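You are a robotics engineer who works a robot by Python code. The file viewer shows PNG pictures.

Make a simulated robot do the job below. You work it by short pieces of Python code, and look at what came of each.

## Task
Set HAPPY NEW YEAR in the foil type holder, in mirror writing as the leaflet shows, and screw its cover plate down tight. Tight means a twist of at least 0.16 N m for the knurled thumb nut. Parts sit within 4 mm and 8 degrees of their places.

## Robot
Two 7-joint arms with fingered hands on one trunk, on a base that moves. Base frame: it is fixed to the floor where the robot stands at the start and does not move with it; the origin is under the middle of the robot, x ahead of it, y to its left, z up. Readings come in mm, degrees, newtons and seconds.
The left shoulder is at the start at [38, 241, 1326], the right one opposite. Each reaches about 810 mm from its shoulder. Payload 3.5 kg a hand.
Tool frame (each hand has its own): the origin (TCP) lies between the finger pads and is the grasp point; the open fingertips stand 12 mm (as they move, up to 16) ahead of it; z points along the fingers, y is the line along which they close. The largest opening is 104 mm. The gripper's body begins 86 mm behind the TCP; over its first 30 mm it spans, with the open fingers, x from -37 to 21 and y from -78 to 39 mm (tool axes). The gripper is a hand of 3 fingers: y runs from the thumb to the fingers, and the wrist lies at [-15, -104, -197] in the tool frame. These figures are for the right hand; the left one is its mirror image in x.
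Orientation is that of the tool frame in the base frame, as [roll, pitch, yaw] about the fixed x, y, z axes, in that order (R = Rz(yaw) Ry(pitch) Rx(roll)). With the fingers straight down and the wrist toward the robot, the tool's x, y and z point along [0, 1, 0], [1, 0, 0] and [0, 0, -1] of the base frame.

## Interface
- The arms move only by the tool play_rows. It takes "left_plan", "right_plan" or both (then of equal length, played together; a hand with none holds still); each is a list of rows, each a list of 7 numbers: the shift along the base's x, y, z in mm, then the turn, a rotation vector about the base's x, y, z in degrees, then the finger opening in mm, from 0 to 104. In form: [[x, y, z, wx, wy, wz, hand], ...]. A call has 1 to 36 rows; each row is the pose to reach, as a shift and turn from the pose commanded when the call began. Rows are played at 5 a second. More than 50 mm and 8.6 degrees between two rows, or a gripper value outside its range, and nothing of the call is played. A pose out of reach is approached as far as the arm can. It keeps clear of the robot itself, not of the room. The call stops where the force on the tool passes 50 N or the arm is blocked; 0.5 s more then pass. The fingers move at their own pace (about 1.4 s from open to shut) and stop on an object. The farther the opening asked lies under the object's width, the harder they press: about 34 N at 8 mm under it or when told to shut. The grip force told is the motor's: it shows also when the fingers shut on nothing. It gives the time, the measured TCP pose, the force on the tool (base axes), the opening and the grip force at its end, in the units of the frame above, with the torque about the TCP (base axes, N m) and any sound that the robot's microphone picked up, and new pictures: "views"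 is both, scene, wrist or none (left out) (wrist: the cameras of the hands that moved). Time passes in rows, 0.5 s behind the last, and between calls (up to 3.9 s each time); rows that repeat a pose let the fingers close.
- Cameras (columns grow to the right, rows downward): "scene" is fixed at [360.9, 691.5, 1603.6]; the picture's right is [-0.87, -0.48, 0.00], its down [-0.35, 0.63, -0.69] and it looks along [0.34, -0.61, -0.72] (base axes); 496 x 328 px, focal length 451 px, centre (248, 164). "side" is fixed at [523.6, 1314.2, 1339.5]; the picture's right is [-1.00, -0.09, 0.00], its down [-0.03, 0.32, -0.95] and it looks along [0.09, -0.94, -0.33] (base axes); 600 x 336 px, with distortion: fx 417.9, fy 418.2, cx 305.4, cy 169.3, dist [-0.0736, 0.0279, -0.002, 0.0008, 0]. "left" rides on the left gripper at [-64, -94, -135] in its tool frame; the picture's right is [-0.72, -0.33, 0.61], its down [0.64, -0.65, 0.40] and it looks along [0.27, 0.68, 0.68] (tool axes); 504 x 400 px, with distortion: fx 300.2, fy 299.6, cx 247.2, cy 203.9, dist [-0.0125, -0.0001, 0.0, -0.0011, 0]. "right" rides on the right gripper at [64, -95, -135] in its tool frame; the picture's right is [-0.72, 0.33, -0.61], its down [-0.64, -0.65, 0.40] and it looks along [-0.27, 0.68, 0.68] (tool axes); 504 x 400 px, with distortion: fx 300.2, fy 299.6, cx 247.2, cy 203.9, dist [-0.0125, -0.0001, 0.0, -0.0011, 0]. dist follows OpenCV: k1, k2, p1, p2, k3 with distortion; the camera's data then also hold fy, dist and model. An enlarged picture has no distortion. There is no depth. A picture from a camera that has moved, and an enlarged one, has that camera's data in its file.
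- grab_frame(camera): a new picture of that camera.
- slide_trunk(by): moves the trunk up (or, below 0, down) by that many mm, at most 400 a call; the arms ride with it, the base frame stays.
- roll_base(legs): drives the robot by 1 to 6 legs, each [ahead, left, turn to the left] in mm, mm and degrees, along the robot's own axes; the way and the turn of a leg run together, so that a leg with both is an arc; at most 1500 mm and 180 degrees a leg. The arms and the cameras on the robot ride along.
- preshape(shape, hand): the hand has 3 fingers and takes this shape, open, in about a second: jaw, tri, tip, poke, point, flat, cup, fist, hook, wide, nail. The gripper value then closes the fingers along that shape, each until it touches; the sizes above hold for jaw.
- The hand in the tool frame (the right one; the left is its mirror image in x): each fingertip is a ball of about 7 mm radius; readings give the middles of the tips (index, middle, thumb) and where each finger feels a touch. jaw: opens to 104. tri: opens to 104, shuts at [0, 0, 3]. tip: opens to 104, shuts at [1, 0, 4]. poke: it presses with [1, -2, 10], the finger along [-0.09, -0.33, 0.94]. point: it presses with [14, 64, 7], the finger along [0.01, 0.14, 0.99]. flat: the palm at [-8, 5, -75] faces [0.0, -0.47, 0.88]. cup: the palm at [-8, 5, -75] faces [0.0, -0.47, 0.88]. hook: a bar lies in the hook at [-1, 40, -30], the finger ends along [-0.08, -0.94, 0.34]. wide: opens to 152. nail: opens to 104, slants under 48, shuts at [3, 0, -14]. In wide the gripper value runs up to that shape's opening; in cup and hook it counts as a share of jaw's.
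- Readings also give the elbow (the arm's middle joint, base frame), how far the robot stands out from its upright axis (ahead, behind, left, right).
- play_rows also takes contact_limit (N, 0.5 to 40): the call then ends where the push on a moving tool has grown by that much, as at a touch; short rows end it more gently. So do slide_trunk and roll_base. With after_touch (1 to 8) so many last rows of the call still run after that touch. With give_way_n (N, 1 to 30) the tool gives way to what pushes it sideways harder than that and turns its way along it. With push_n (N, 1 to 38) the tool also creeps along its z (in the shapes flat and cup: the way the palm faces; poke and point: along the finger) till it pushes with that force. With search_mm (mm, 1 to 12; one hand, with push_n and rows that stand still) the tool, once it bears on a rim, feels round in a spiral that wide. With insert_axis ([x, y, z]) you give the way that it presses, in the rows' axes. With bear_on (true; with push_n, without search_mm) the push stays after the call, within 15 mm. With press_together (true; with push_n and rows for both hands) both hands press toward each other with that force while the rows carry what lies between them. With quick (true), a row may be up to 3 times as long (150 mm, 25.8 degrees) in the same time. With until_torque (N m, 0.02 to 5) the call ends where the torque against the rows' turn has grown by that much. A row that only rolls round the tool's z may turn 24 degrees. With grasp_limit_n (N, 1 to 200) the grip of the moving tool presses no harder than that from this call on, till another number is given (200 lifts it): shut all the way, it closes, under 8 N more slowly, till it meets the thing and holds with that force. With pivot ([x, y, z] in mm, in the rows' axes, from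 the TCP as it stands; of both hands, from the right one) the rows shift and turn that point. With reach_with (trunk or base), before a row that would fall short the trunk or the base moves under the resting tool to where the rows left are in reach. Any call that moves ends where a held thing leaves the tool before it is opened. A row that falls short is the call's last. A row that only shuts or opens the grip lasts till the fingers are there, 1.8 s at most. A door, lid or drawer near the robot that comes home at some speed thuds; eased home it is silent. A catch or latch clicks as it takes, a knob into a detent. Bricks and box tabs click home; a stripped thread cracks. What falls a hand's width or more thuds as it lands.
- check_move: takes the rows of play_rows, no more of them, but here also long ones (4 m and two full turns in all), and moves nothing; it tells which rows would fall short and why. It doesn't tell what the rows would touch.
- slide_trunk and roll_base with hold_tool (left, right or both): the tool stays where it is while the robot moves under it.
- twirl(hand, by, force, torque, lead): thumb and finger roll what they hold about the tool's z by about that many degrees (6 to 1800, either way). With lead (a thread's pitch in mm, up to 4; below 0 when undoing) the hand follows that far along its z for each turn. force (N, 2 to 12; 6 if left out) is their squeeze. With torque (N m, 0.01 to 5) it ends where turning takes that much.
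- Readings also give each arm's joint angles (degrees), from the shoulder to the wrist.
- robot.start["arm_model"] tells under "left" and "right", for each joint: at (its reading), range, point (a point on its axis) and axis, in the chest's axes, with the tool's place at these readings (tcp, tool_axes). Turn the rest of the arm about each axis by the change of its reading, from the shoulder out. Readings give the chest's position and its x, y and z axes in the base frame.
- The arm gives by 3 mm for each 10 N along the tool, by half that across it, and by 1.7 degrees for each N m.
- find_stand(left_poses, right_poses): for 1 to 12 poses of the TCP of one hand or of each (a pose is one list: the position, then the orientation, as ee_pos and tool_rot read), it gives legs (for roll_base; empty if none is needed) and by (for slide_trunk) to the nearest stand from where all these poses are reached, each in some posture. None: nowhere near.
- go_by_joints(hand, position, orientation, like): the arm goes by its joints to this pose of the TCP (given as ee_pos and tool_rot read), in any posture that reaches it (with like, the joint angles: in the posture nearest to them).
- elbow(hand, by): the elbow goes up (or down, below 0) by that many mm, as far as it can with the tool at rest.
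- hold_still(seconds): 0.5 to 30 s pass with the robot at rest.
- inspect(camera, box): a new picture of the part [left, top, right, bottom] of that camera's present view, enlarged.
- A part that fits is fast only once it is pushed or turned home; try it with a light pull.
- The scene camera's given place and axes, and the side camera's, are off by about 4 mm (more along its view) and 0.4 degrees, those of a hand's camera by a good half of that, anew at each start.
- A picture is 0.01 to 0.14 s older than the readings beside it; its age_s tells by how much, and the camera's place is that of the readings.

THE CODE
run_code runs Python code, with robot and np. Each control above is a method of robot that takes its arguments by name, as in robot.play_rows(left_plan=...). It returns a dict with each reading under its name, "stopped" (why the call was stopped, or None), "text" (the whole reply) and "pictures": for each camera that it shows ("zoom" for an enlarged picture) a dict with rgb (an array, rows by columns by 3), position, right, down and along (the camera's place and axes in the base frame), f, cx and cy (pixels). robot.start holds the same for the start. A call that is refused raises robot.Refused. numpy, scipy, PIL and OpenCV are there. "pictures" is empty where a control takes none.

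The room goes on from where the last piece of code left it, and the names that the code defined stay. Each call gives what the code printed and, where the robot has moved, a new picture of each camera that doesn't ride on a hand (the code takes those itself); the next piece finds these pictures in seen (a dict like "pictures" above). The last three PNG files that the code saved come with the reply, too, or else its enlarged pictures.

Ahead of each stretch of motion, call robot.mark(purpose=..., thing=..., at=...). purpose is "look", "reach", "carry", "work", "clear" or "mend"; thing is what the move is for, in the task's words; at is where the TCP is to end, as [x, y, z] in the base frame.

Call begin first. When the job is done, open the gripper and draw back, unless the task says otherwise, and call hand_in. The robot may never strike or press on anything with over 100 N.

Request:
begin()

```text
The code runs in /workdir/runs/start0.
time: 0.0
left_ee_pos: [342.3, 287.3, 1009.8]
left_tool_rot: [-180.0, 0.1, 90.0]
left_contact_force: [0.0, -0.5, -0.4]
left_ft_torque: [0.04, 0.03, 0.0]
left_grip_width: 103.6
left_grasp_force: 0.1
left_shape: jaw
left_fingertips: [[-6.1, 57.5, 2.8], [11.6, 59.1, 4.1], [-0.5, -59.4, 1.6]]
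left_joint angles: [-9.0, 34.5, 1.9, 142.7, 23.4, -88.9, 25.8]
left_elbow: [14.0, 414.3, 1078.6]
right_ee_pos: [464.3, -90.0, 1104.7]
right_tool_rot: [-180.0, 0.0, 90.0]
right_contact_force: [-0.4, 0.0, 0.5]
right_ft_torque: [-0.03, -0.01, 0.02]
right_grip_width: 103.3
right_grasp_force: 0.1
right_shape: jaw
right_fingertips: [[5.7, 58.0, 2.7], [-10.6, 58.8, 3.7], [0.3, -58.8, 2.0]]
right_joint angles: [41.4, 7.9, -34.9, 117.7, 8.1, -114.2, 38.3]
right_elbow: [242.2, -266.5, 1102.8]
trunk travel left (down, up): [-421.0, 333.0]
robot x, y, heading: [-0.4, -0.3, -0.2]
stands out: [540.0, 240.0, 485.0, 333.0]
chest position: [18.8, 0.0, 1325.9]
chest axes: [[0.9987, 0.0, -0.0511], [0.0, 1.0, 0.0], [0.0511, 0.0, 0.9987]]
at 0 s; pictures: scene, side
```

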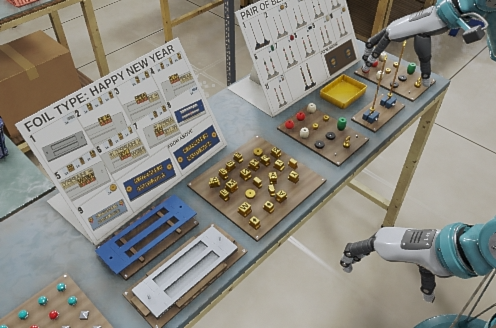

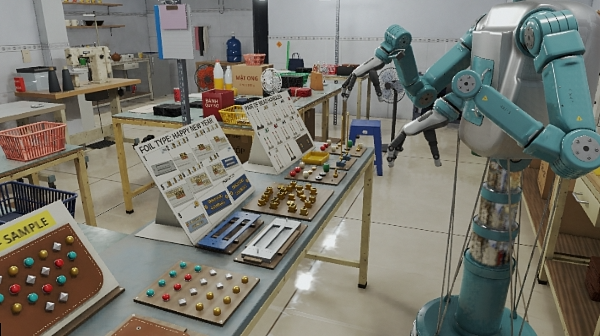

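```python
import os
from PIL import Image
def save(p, name, scale=1):
    im=Image.fromarray(np.asarray(p['rgb']).astype(np.uint8))
    if scale!=1: im=im.resize((int(im.width*scale),int(im.height*scale)),Image.LANCZOS)
    im.save(name)
print(robot.start.keys())
r=robot.inspect(camera='scene', box=[10,30,230,250])
p=r['pictures']['zoom']; print({k:(v if k!='rgb' else v.shape) for k,v in p.items()})
save(p,'a.png')
r=robot.inspect(camera='scene', box=[180,130,340,245]); save(r['pictures']['zoom'],'b.png')
r=robot.inspect(camera='scene', box=[90,190,260,328]); save(r['pictures']['zoom'],'c.png')
print(robot.start['arm_model'])
```

```text
dict_keys(['stopped', 'text', 'time', 'left_ee_pos', 'left_tool_rot', 'left_contact_force', 'left_ft_torque', 'left_grip_width', 'left_grasp_force', 'left_shape', 'left_fingertips', 'left_joint angles', 'left_elbow', 'right_ee_pos', 'right_tool_rot', 'right_contact_force', 'right_ft_torque', 'right_grip_width', 'right_grasp_force', 'right_shape', 'right_fingertips', 'right_joint angles', 'right_elbow', 'trunk travel left (down, up)', 'robot x, y, heading', 'stands out', 'chest position', 'chest axes', 'pictures', 'arm_model'])
{'position': array([ 360.9,  691.5, 1603.6]), 'right': array([-0.8747, -0.4846,  0.    ]), 'down': array([-0.3494,  0.6307, -0.6929]), 'along': array([ 0.3358, -0.6061, -0.721 ]), 'f': 671.8, 'cx': 369.7, 'cy': 199.8, 'age_s': 0.12, 'rgb': (328, 496, 3)}
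{'left': {'at': [-9.05, 34.54, 1.89, 142.75, 23.39, -88.93, 25.78], 'range': [[-66.0, 170.0], [-23.0, 147.0], [-147.0, 147.0], [2.0, 144.0], [-164.0, 164.0], [-115.0, 115.0], [-172.0, 172.0]], 'point': [[20.0, 173.5, 0.0], [20.0, 240.5, 0.0], [8.3, 291.8, -73.6], [9.4, 412.3, -249.3], [92.3, 384.1, -216.4], [225.3, 301.7, -109.7], [260.6, 301.7, -151.9]], 'axis': [[0.0, -1.0, 0.0], [0.9876, 0.0, -0.1573], [0.1296, -0.567, 0.8135], [-0.0565, -0.8233, -0.5649], [-0.7024, 0.4349, -0.5636], [-0.3335, -0.9005, -0.2792], [-0.6418, -0.0001, 0.7668]], 'slides': [False, False, False, False, False, False, False], 'tcp': [339.7, 286.6, -301.4], 'tool_axes': [[-0.0001, 1.0, 0.0], [0.9987, 0.0001, 0.0511], [0.0511, 0.0, -0.9987]]}, 'right': {'at': [41.4, 7.93, -34.89, 117.72, 8.08, -114.18, 38.29], 'range': [[-66.0, 170.0], [-23.0, 147.0], [-147.0, 147.0], [2.0, 144.0], [-164.0, 164.0], [-115.0, 115.0], [-172.0, 172.0]], 'point': [[20.0, -173.5, 0.0], [20.0, -240.5, 0.0], [79.3, -253.0, -67.2], [236.7, -265.8, -210.2], [287.8, -211.4, -153.7], [342.0, -104.3, -7.3], [377.3, -104.3, -49.5]], 'axis': [[0.0, -1.0, 0.0], [-0.7501, 0.0, -0.6613], [0.655, -0.1379, -0.7429], [0.3543, -0.8124, 0.4631], [0.2862, 0.5656, 0.7734], [0.4758, -0.7845, 0.3977], [0.6415, 0.0002, -0.7671]], 'slides': [False, False, False, False, False, False, False], 'tcp': [456.3, -89.2, -199.0], 'tool_axes': [[-0.0006, 1.0, -0.0003], [0.9987, 0.0006, 0.0506], [0.0506, -0.0003, -0.9987]]}}
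at 0 s; pictures: a.png, b.png, c.png
```

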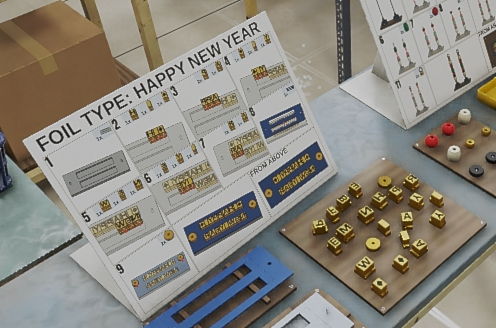

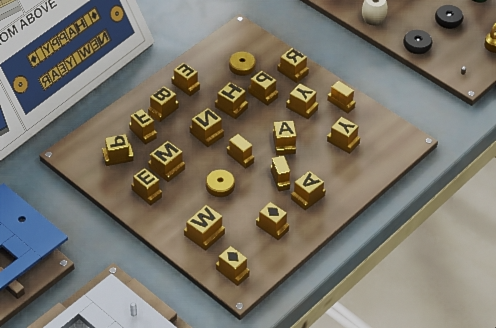

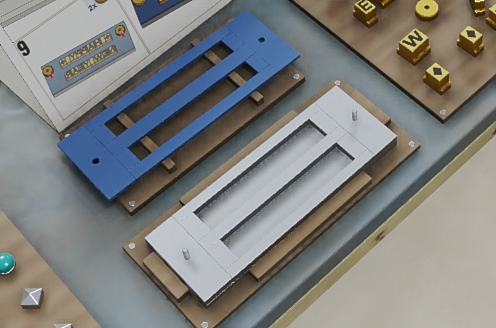

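```python
def zoom(cam, box):
    return robot.inspect(camera=cam, box=[float(b) for b in box])['pictures']['zoom']
def mosaic(cam, x0,y0,nx,ny,w=82.67,h=54.67):
    rows=[]
    for j in range(ny):
        rows.append(np.hstack([zoom(cam,[x0+i*w,y0+j*h,x0+(i+1)*w,y0+(j+1)*h])['rgb'] for i in range(nx)]))
    return np.vstack(rows)
M=mosaic('scene',10,35,3,4)
print(M.shape)
Image.fromarray(M).save('leaf.png')
```

```text
(1312, 1488, 3)
at 0 s; pictures: leaf.png
```

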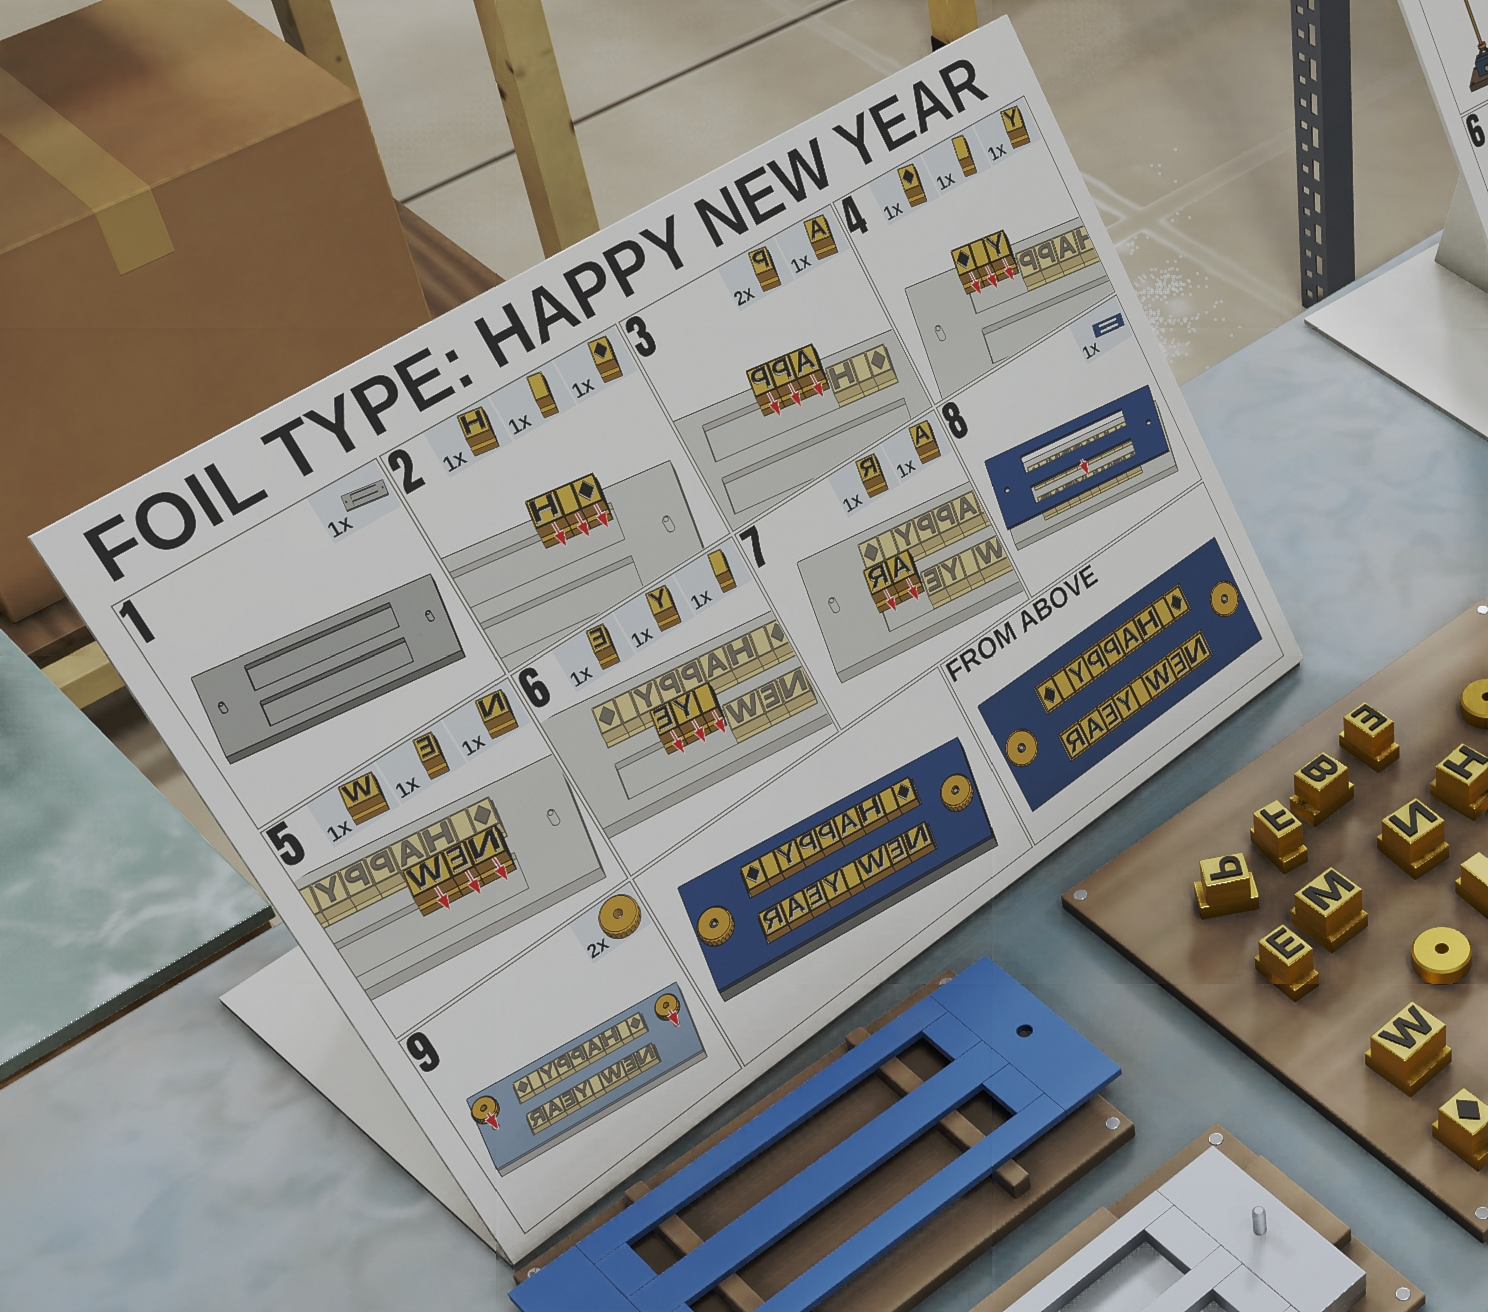

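```python
M=mosaic('scene',175,130,2,2)
Image.fromarray(M).resize((M.shape[1]*3//2,M.shape[0]*3//2),Image.LANCZOS).save('tray.png')
M2=mosaic('scene',90,190,2,3)
Image.fromarray(M2).resize((M2.shape[1]*3//2,M2.shape[0]*3//2),Image.LANCZOS).save('holder.png')
M3=mosaic('side',180,165,2,2,w=100,h=56)
Image.fromarray(M3).save('side.png')
print(M3.shape)
```

```text
Traceback (most recent call last):
  File "code3", line 3, in <module>
    M2=mosaic('scene',90,190,2,3)
  File "code2", line 6, in mosaic
    rows.append(np.hstack([zoom(cam,[x0+i*w,y0+j*h,x0+(i+1)*w,y0+(j+1)*h])['rgb'] for i in range(nx)]))
                           ~~~~^^^^^^^^^^^^^^^^^^^^^^^^^^^^^^^^^^^^^^^^^^^
  File "code2", line 2, in zoom
    return robot.inspect(camera=cam, box=[float(b) for b in box])['pictures']['zoom']
           ~~~~~~~~~~~~~^^^^^^^^^^^^^^^^^^^^^^^^^^^^^^^^^^^^^^^^^
Refused: 354.01 is not a number from 0 to 328
at 0 s; pictures: tray.png
```

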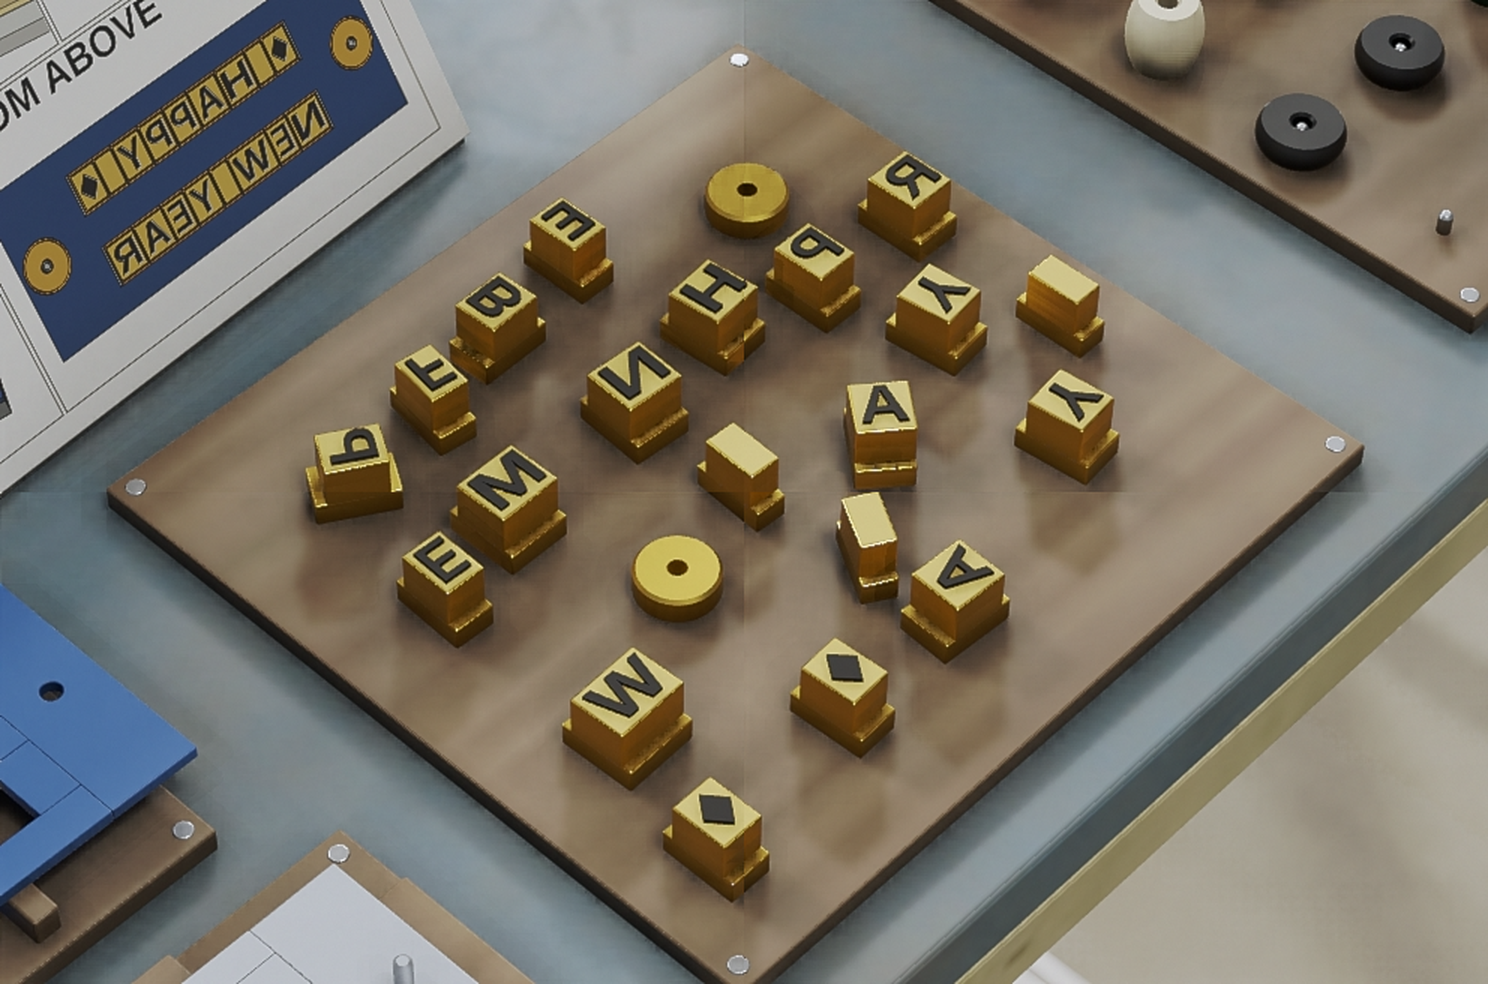

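```python
TRAY=M
M2=mosaic('scene',90,163.9,2,3)
HOLD=M2
Image.fromarray(M2).resize((M2.shape[1]*3//2,M2.shape[0]*3//2),Image.LANCZOS).save('holder.png')
M3=mosaic('side',180,165,2,2,w=100,h=56)
SIDE=M3
Image.fromarray(M3).save('side.png')
print(M3.shape)
z=zoom('side',[180,165,280,221]); print({k:v for k,v in z.items() if k!='rgb'})
z=zoom('side',[280,221,380,277]); print({k:v for k,v in z.items() if k!='rgb'})
z=zoom('scene',[175,130,175+82.67,130+54.67]); print({k:v for k,v in z.items() if k!='rgb'})
for c in ['scene','side']:
    print({k:v for k,v in robot.start['pictures'][c].items() if k!='rgb'})
```

```text
(664, 1200, 3)
{'position': array([ 523.6, 1314.2, 1339.5]), 'right': array([-0.9957, -0.0931,  0.    ]), 'down': array([-0.0304,  0.3248, -0.9453]), 'along': array([ 0.088 , -0.9412, -0.3262]), 'f': 2455.2, 'cx': 746.5, 'cy': 25.4, 'age_s': 0.12}
{'position': array([ 523.6, 1314.2, 1339.5]), 'right': array([-0.9957, -0.0931,  0.    ]), 'down': array([-0.0304,  0.3248, -0.9453]), 'along': array([ 0.088 , -0.9412, -0.3262]), 'f': 2440.5, 'cx': 155.2, 'cy': -302.3, 'age_s': 0.12}
{'position': array([ 360.9,  691.5, 1603.6]), 'right': array([-0.8747, -0.4846,  0.    ]), 'down': array([-0.3494,  0.6307, -0.6929]), 'along': array([ 0.3358, -0.6061, -0.721 ]), 'f': 2701.9, 'cx': 437.8, 'cy': 203.9, 'age_s': 0.12}
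{'position': array([ 360.9,  691.5, 1603.6]), 'right': array([-0.8747, -0.4846,  0.    ]), 'down': array([-0.3494,  0.6307, -0.6929]), 'along': array([ 0.3358, -0.6061, -0.721 ]), 'f': 450.6, 'cx': 248.0, 'cy': 164.0, 'age_s': 0.12}
{'position': array([ 523.6, 1314.2, 1339.5]), 'right': array([-0.9957, -0.0931,  0.    ]), 'down': array([-0.0304,  0.3248, -0.9453]), 'along': array([ 0.088 , -0.9412, -0.3262]), 'f': 417.9, 'cx': 305.4, 'cy': 169.3, 'fy': 418.2, 'dist': array([-0.0736,  0.0279, -0.002 ,  0.0008,  0.    ]), 'model': 'radial', 'age_s': 0.12}
at 0 s; pictures: holder.png, side.png
```

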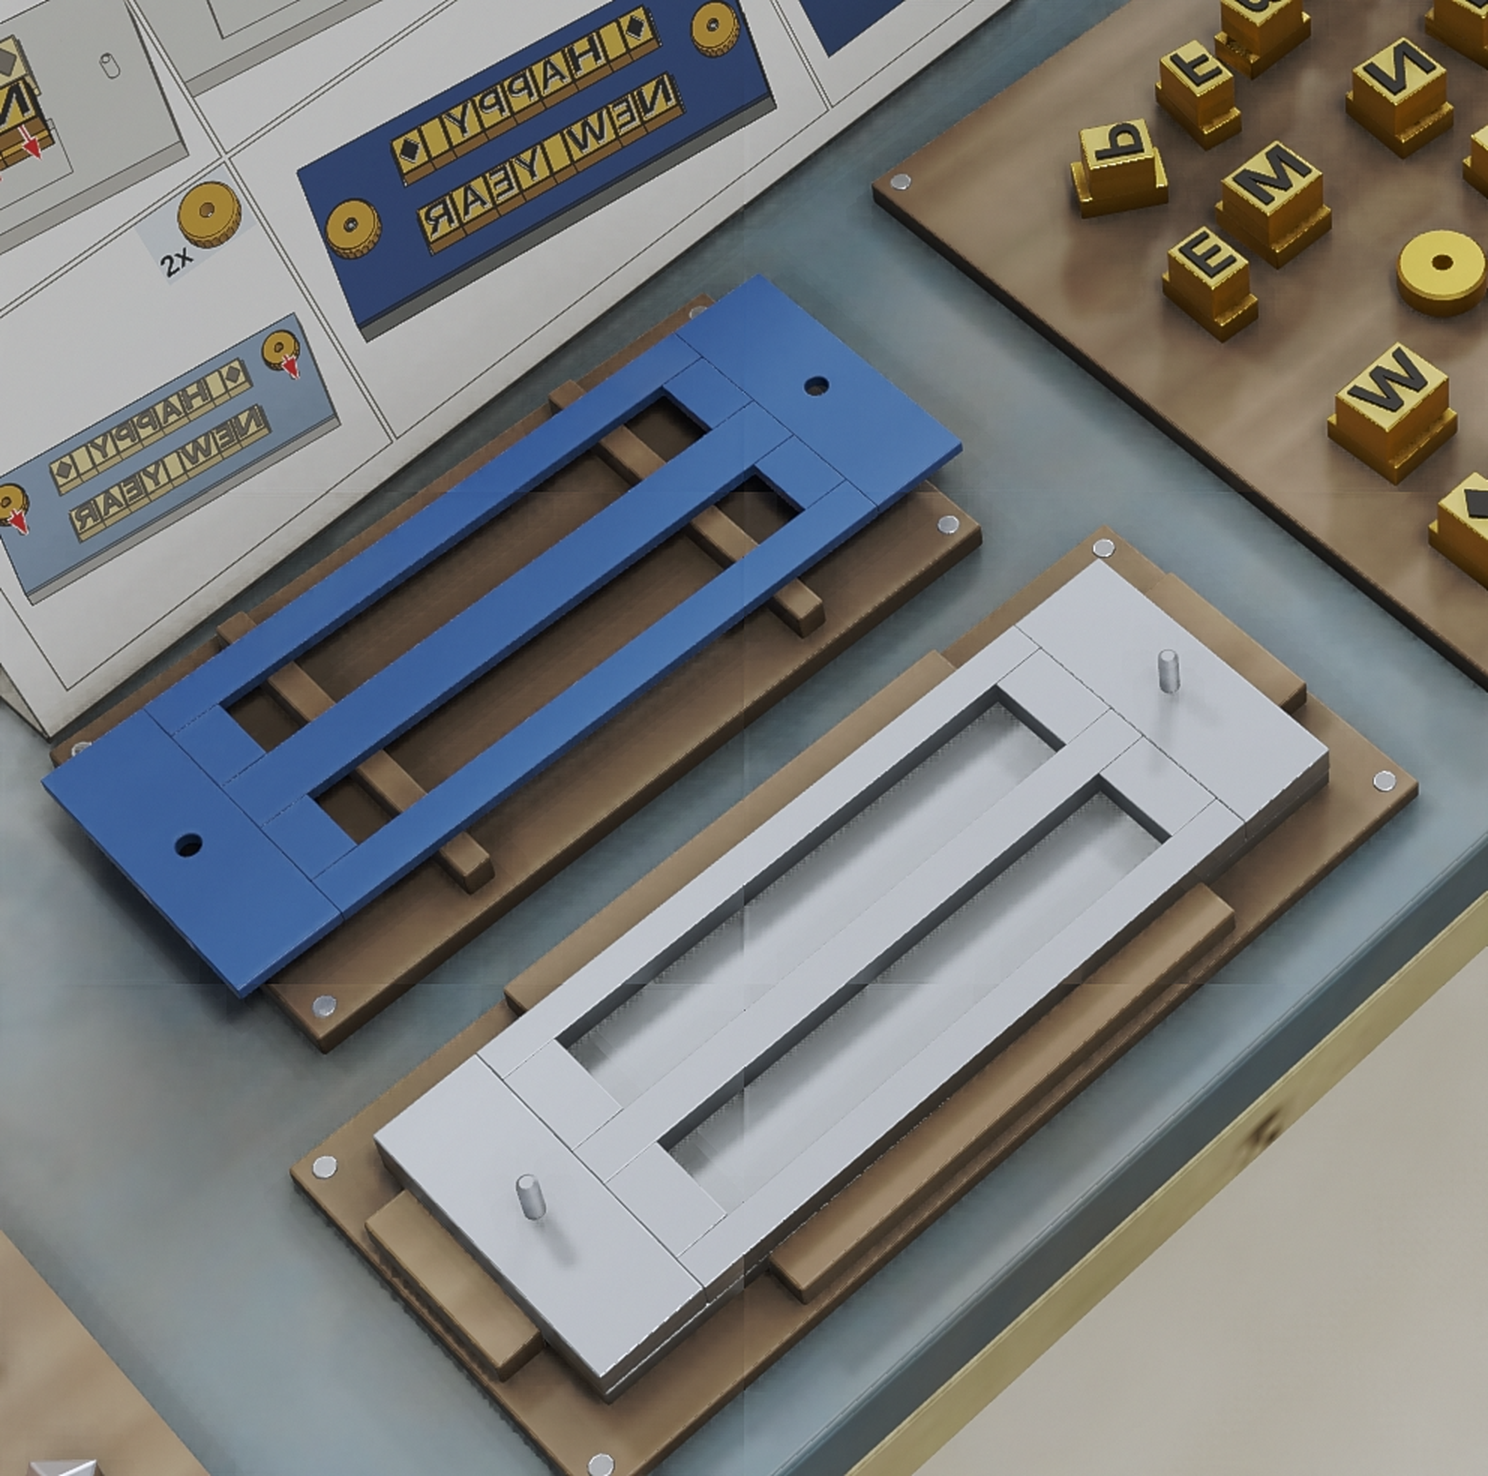

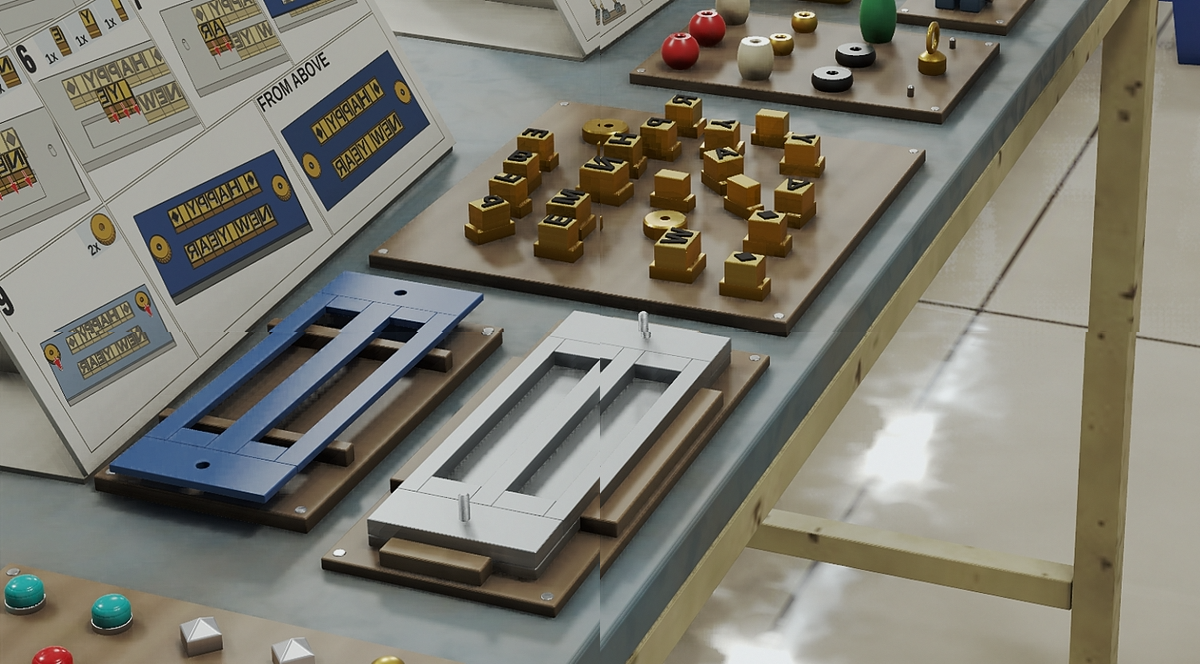

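```python
import cv2, pickle
from scipy.spatial.transform import Rotation as Rot
from scipy.optimize import least_squares
SZ={'scene':(496,328),'side':(600,336),'left':(504,400),'right':(504,400)}
def big(cam,x0,y0,x1,y1,k=6,ov=3):
    W,H=SZ[cam]; w,h=W/k,H/k
    nx=max(1,int(np.ceil((x1-x0-ov)/(w-ov)))); ny=max(1,int(np.ceil((y1-y0-ov)/(h-ov))))
    xs=np.linspace(x0,max(x0,x1-w),nx); ys=np.linspace(y0,max(y0,y1-h),ny)
    T=[]
    for y in ys:
        for x in xs:
            x=min(max(x,0),W-w-1e-3); y=min(max(y,0),H-h-1e-3)
            T.append(zoom(cam,[x,y,x+w,y+h]))
    f=float(np.mean([t['f'] for t in T]))
    u0=min(-t['cx']/t['f'] for t in T); v0=min(-t['cy']/t['f'] for t in T)
    u1=max((t['rgb'].shape[1]-t['cx'])/t['f'] for t in T); v1=max((t['rgb'].shape[0]-t['cy'])/t['f'] for t in T)
    cx,cy=-u0*f,-v0*f; Wd,Hd=int((u1-u0)*f),int((v1-v0)*f)
    acc=np.zeros((Hd,Wd,3),np.float32); ws=np.zeros((Hd,Wd),np.float32)
    for t in T:
        s=f/t['f']; th,tw=t['rgb'].shape[:2]
        A=np.array([[s,0,cx-s*t['cx']+0.5*s-0.5],[0,s,cy-s*t['cy']+0.5*s-0.5]])
        wg=np.outer(np.minimum(np.minimum(np.arange(th)+1,np.arange(th)[::-1]+1),15),np.minimum(np.minimum(np.arange(tw)+1,np.arange(tw)[::-1]+1),15)).astype(np.float32)
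        wgw=cv2.warpAffine(wg,A,(Wd,Hd))
        acc+=cv2.warpAffine(t['rgb'].astype(np.float32),A,(Wd,Hd),flags=cv2.INTER_CUBIC,borderMode=cv2.BORDER_REPLICATE)*wgw[...,None]; ws+=wgw
    out=dict(T[0]); out.update(rgb=np.clip(acc/np.maximum(ws,1e-6)[...,None],0,255).astype(np.uint8),f=f,cx=cx,cy=cy)
    return out
def camR(p):
    Rm=np.array([p['right'],p['down'],p['along']],float)
    U,_,Vt=np.linalg.svd(Rm); return U@Vt
def proj(p,X):
    X=np.asarray(X,float); c=(X-np.asarray(p['position']))@camR(p).T
    x=c[...,0]/c[...,2]; y=c[...,1]/c[...,2]
    if p.get('dist') is not None:
        k1,k2,p1,p2,k3=p['dist']; r2=x*x+y*y; d=1+k1*r2+k2*r2**2+k3*r2**3
        x,y=x*d+2*p1*x*y+p2*(r2+2*x*x), y*d+p1*(r2+2*y*y)+2*p2*x*y
    return np.stack([p['cx']+p['f']*x,p['cy']+p.get('fy',p['f'])*y],-1)
def ray(p,uv):
    x=(uv[0]-p['cx'])/p['f']; y=(uv[1]-p['cy'])/p.get('fy',p['f'])
    if p.get('dist') is not None:
        x,y=cv2.undistortPoints(np.array([[[x,y]]],float),np.eye(3),np.asarray(p['dist'],float))[0,0]
    d=np.array([x,y,1.])@camR(p); return d/np.linalg.norm(d)
def onz(p,uv,z):
    d=ray(p,uv); o=np.asarray(p['position'],float); return o+d*(z-o[2])/d[2]
def tri(*obs):
    A=np.zeros((3,3)); b=np.zeros(3)
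    for p,uv in obs:
        d=ray(p,uv); Mx=np.eye(3)-np.outer(d,d); A+=Mx; b+=Mx@np.asarray(p['position'],float)
    X=np.linalg.solve(A,b)
    return X,[float(np.linalg.norm(np.cross(X-np.asarray(p['position']),ray(p,uv)))) for p,uv in obs]
SC0=big('scene',85,125,345,328)
SD0=big('side',185,172,345,275)
print(SC0['rgb'].shape,SD0['rgb'].shape)
save(SC0,'sc0.png'); save(SD0,'sd0.png',1.5)
np.set_printoptions(precision=2,suppress=True,linewidth=150)
```

```text
(1217, 1559, 3) (611, 958, 3)
at 0 s; pictures: sc0.png, sd0.png
```

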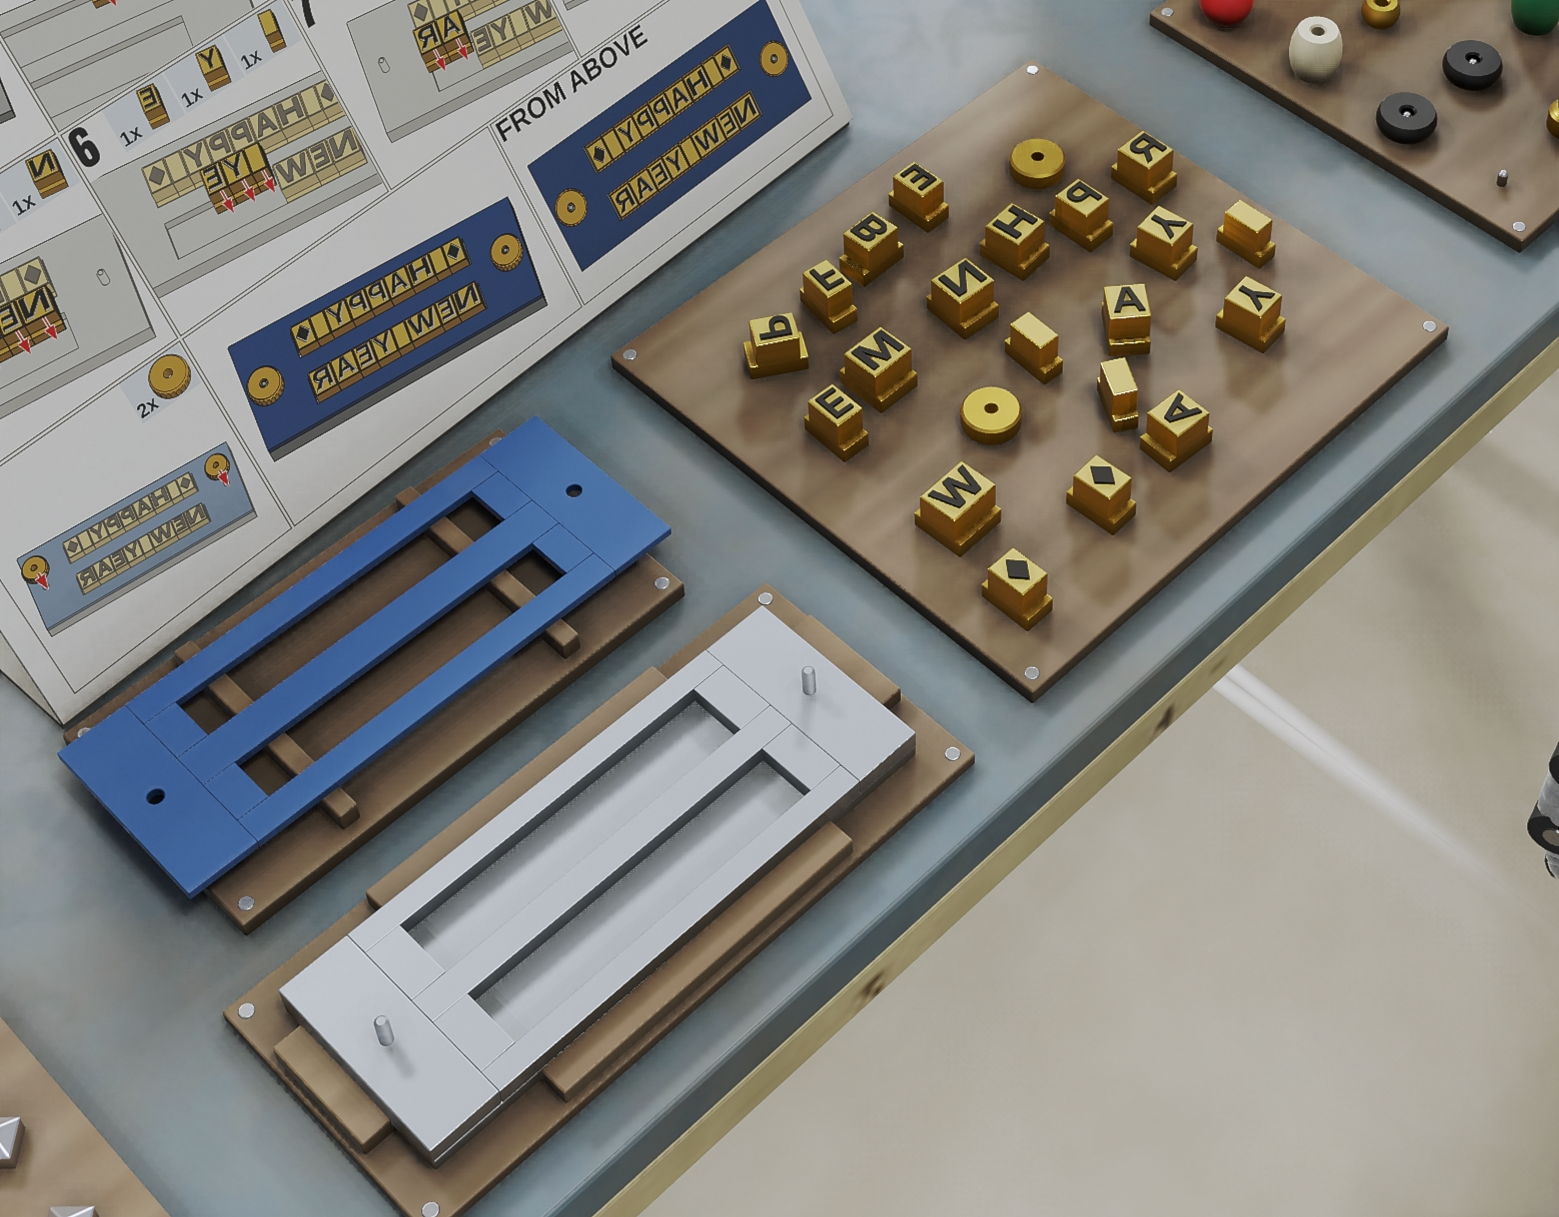

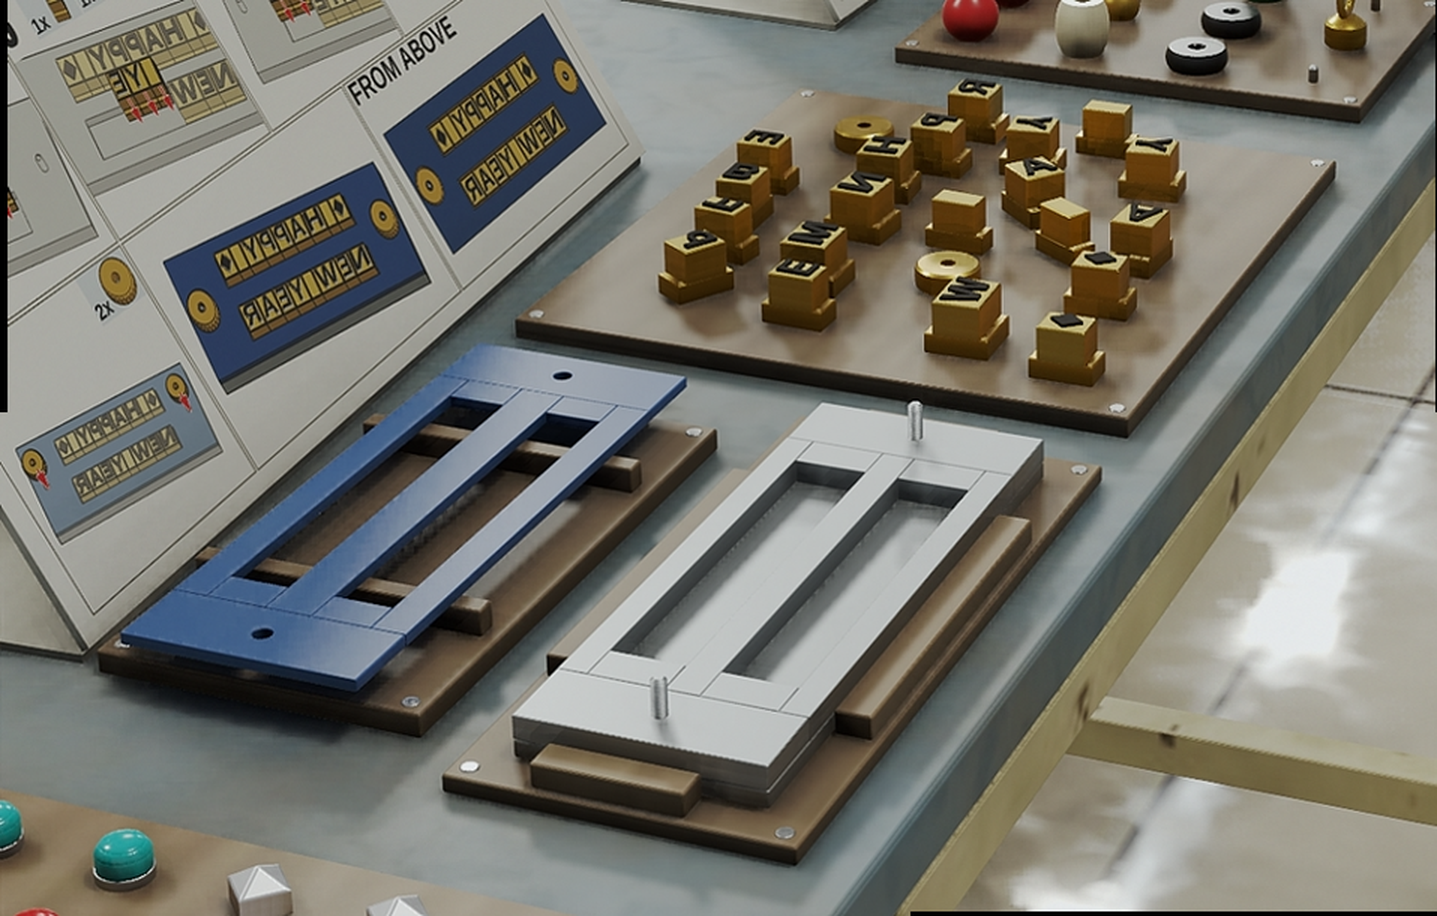

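```python
PTS={
 'tray_sFL':((629.5,355),(537,314)),
 'tray_sFR':((1032.5,70),(807,93)),
 'tray_sNR':((1429.5,326),(1318,163)),
 'tray_sNL':((1032,673),(1118,408)),
 'hb_FL':((247,1011),(470,767)),
 'hb_NL':((431,1210),(785,833)),
 'hb_NR':((952.5,753.5),(1079,470)),
 'cb_NL':((246.5,903.5),(411,702)),
 'cb_NR':((662,583),(694,432)),
 'h_FL':((280,990),(513,716)),
 'h_NL':((433,1152),(770,767)),
 'h_NR':((915,735),(1043,440)),
 'h_FR':((763,606),(822,403)),
 'studL_top':((381,1020),(658,679)),
 'studR_top':((808.5,670),(915.5,404)),
 'c_holeL':((156,796.5),(262,633)),
 'c_holeR':((574,491),(563,376)),
 'c_FL':((58,757),(122,635)),
 'c_NL':((190,893),(357,681)),
 'c_NR':((671,529),(687,378)),
 'nut1':((991,408.5),(947,263)),
 'nut2':((1037.5,156.5),(864,127)),
 'dia1':((1017.5,570),(1067,320)),
 'dia2':((1102,475),(1101,257)),
 'p1_FL':((400,926),(611,652)),
 'p1_FR':((697,690),(797,461)),
 'p2_FL':((468,994),(719,676)),
 'p2_NR':((810,790),(969,488)),
}
P3={}
for k,(a,b) in PTS.items():
    X,e=tri((SC0,a),(SD0,np.array(b)/1.5)); P3[k]=X; print(k,X,np.round(e,1))
```

```text
tray_sFL [826.72 138.39 797.36] [1.6 1.6]
tray_sFR [765.51 -85.08 798.77] [2.3 2.3]
tray_sNR [554.02 -28.18 799.11] [1.3 1.3]
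tray_sNL [614.57 194.78 797.47] [0.9 0.9]
hb_FL [777.15 432.81 793.41] [0.8 0.8]
hb_NL [683.81 457.64 793.33] [0.5 0.5]
hb_NR [623.86 236.4  794.67] [0.9 0.9]
cb_NL [801.92 402.75 795.24] [0.9 0.9]
cb_NR [753.3  225.25 796.8 ] [1.3 1.3]
h_FL [765.91 426.02 806.35] [0.7 0.7]
h_NL [689.39 446.27 806.58] [0.7 0.7]
h_NR [634.65 243.91 808.6 ] [1.2 1.2]
h_FR [710.33 222.65 808.11] [1.4 1.4]
studL_top [724.97 422.87 818.64] [0.5 0.5]
studR_top [676.13 245.49 820.41] [1. 1.]
c_holeL [848.66 390.24 808.13] [1.2 1.2]
c_holeR [799.76 212.93 809.33] [1.4 1.4]
c_FL [889.26 394.2  807.48] [1.3 1.3]
c_NL [814.15 413.12 807.41] [0.9 0.9]
c_NR [758.11 210.24 809.24] [1.4 1.4]
nut1 [684.14  99.82 806.33] [1.6 1.6]
nut2 [734.06 -31.47 806.07] [1.7 1.7]
dia1 [633.95 170.7  818.11] [1.1 1.1]
dia2 [626.97 117.63 818.94] [1.1 1.1]
p1_FL [745.93 388.99 806.87] [0.8 0.8]
p1_FR [711.73 264.17 807.38] [1.4 1.4]
p2_FL [712.54 397.42 805.54] [0.9 0.9]
p2_NR [654.52 280.72 809.11] [0.9 0.9]
at 0 s; pictures: none, as the robot has not moved
```

```python
TH=np.radians(-15.2)
Nn=np.array([np.cos(TH),np.sin(TH),0]); Uu=np.array([-np.sin(TH),np.cos(TH),0])
def tb(X): X=np.asarray(X,float); return np.stack([X@Nn,X@Uu,X[...,2]],-1)
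def bt(a): a=np.asarray(a,float); return a[...,0:1]*Nn+a[...,1:2]*Uu+a[...,2:3]*np.array([0,0,1.])
for k,v in P3.items(): print(k,tb(v))
def rect(p,n0,n1,u0,u1,z,s=5,grid=10,T=None):
    # top view: up = away from robot (n), left = +u
    us=u1-(np.arange(int((u1-u0)*s))+.5)/s; ns=n1-(np.arange(int((n1-n0)*s))+.5)/s
    UU,NN=np.meshgrid(us,ns); G=bt(np.stack([NN,UU,np.full_like(UU,z)],-1))
    uv=proj(p,G).astype(np.float32)-0.5
    im=cv2.remap(np.asarray(p['rgb']),uv[...,0],uv[...,1],cv2.INTER_CUBIC).copy()
    if grid:
        for u in range(int(np.ceil(u0/grid))*grid,int(u1)+1,grid):
            x=int((u1-u)*s); cv2.line(im,(x,0),(x,8),(255,0,0),1)
            if u%(2*grid)==0: cv2.putText(im,str(u),(x-12,22),0,0.45,(255,255,255),1,cv2.LINE_AA)
        for n in range(int(np.ceil(n0/grid))*grid,int(n1)+1,grid):
            y=int((n1-n)*s); cv2.line(im,(0,y),(8,y),(255,0,0),1)
            if n%(2*grid)==0: cv2.putText(im,str(n),(10,y+5),0,0.45,(255,255,255),1,cv2.LINE_AA)
    return im
Image.fromarray(rect(SC0,530,770,110,360,818.5,s=6)).save('r1.png')
Image.fromarray(rect(SC0,520,780,370,630,807.5,s=6)).save('r2.png')
```

```text
tray_sFL [761.52 350.3  797.36]
tray_sFR [761.03 118.61 798.77]
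tray_sNR [542.03 118.06 799.11]
tray_sNL [542.   349.1  797.47]
hb_FL [636.48 621.43 793.41]
hb_NL [539.9  620.92 793.33]
hb_NR [540.06 391.7  794.67]
cb_NL [668.27 598.91 795.24]
cb_NR [667.89 414.88 796.8 ]
h_FL [627.41 611.92 806.35]
h_NL [548.26 611.41 806.58]
h_NR [548.5  401.78 808.6 ]
h_FR [627.1  401.1  808.11]
studL_top [588.73 598.15 818.64]
studR_top [588.11 414.17 820.41]
c_holeL [716.65 599.1  808.13]
c_holeR [715.95 415.17 809.33]
c_FL [754.79 613.57 807.48]
c_NL [677.35 612.12 807.41]
c_NR [676.47 401.66 809.24]
nut1 [634.03 275.7  806.33]
nut2 [716.63 162.09 806.07]
dia1 [567.02 330.94 818.11]
dia2 [574.2  277.9  818.94]
p1_FL [617.84 570.96 806.87]
p1_FR [617.57 441.54 807.38]
p2_FL [583.41 570.34 805.54]
p2_NR [558.02 442.51 809.11]
at 0 s; pictures: r1.png, r2.png
```

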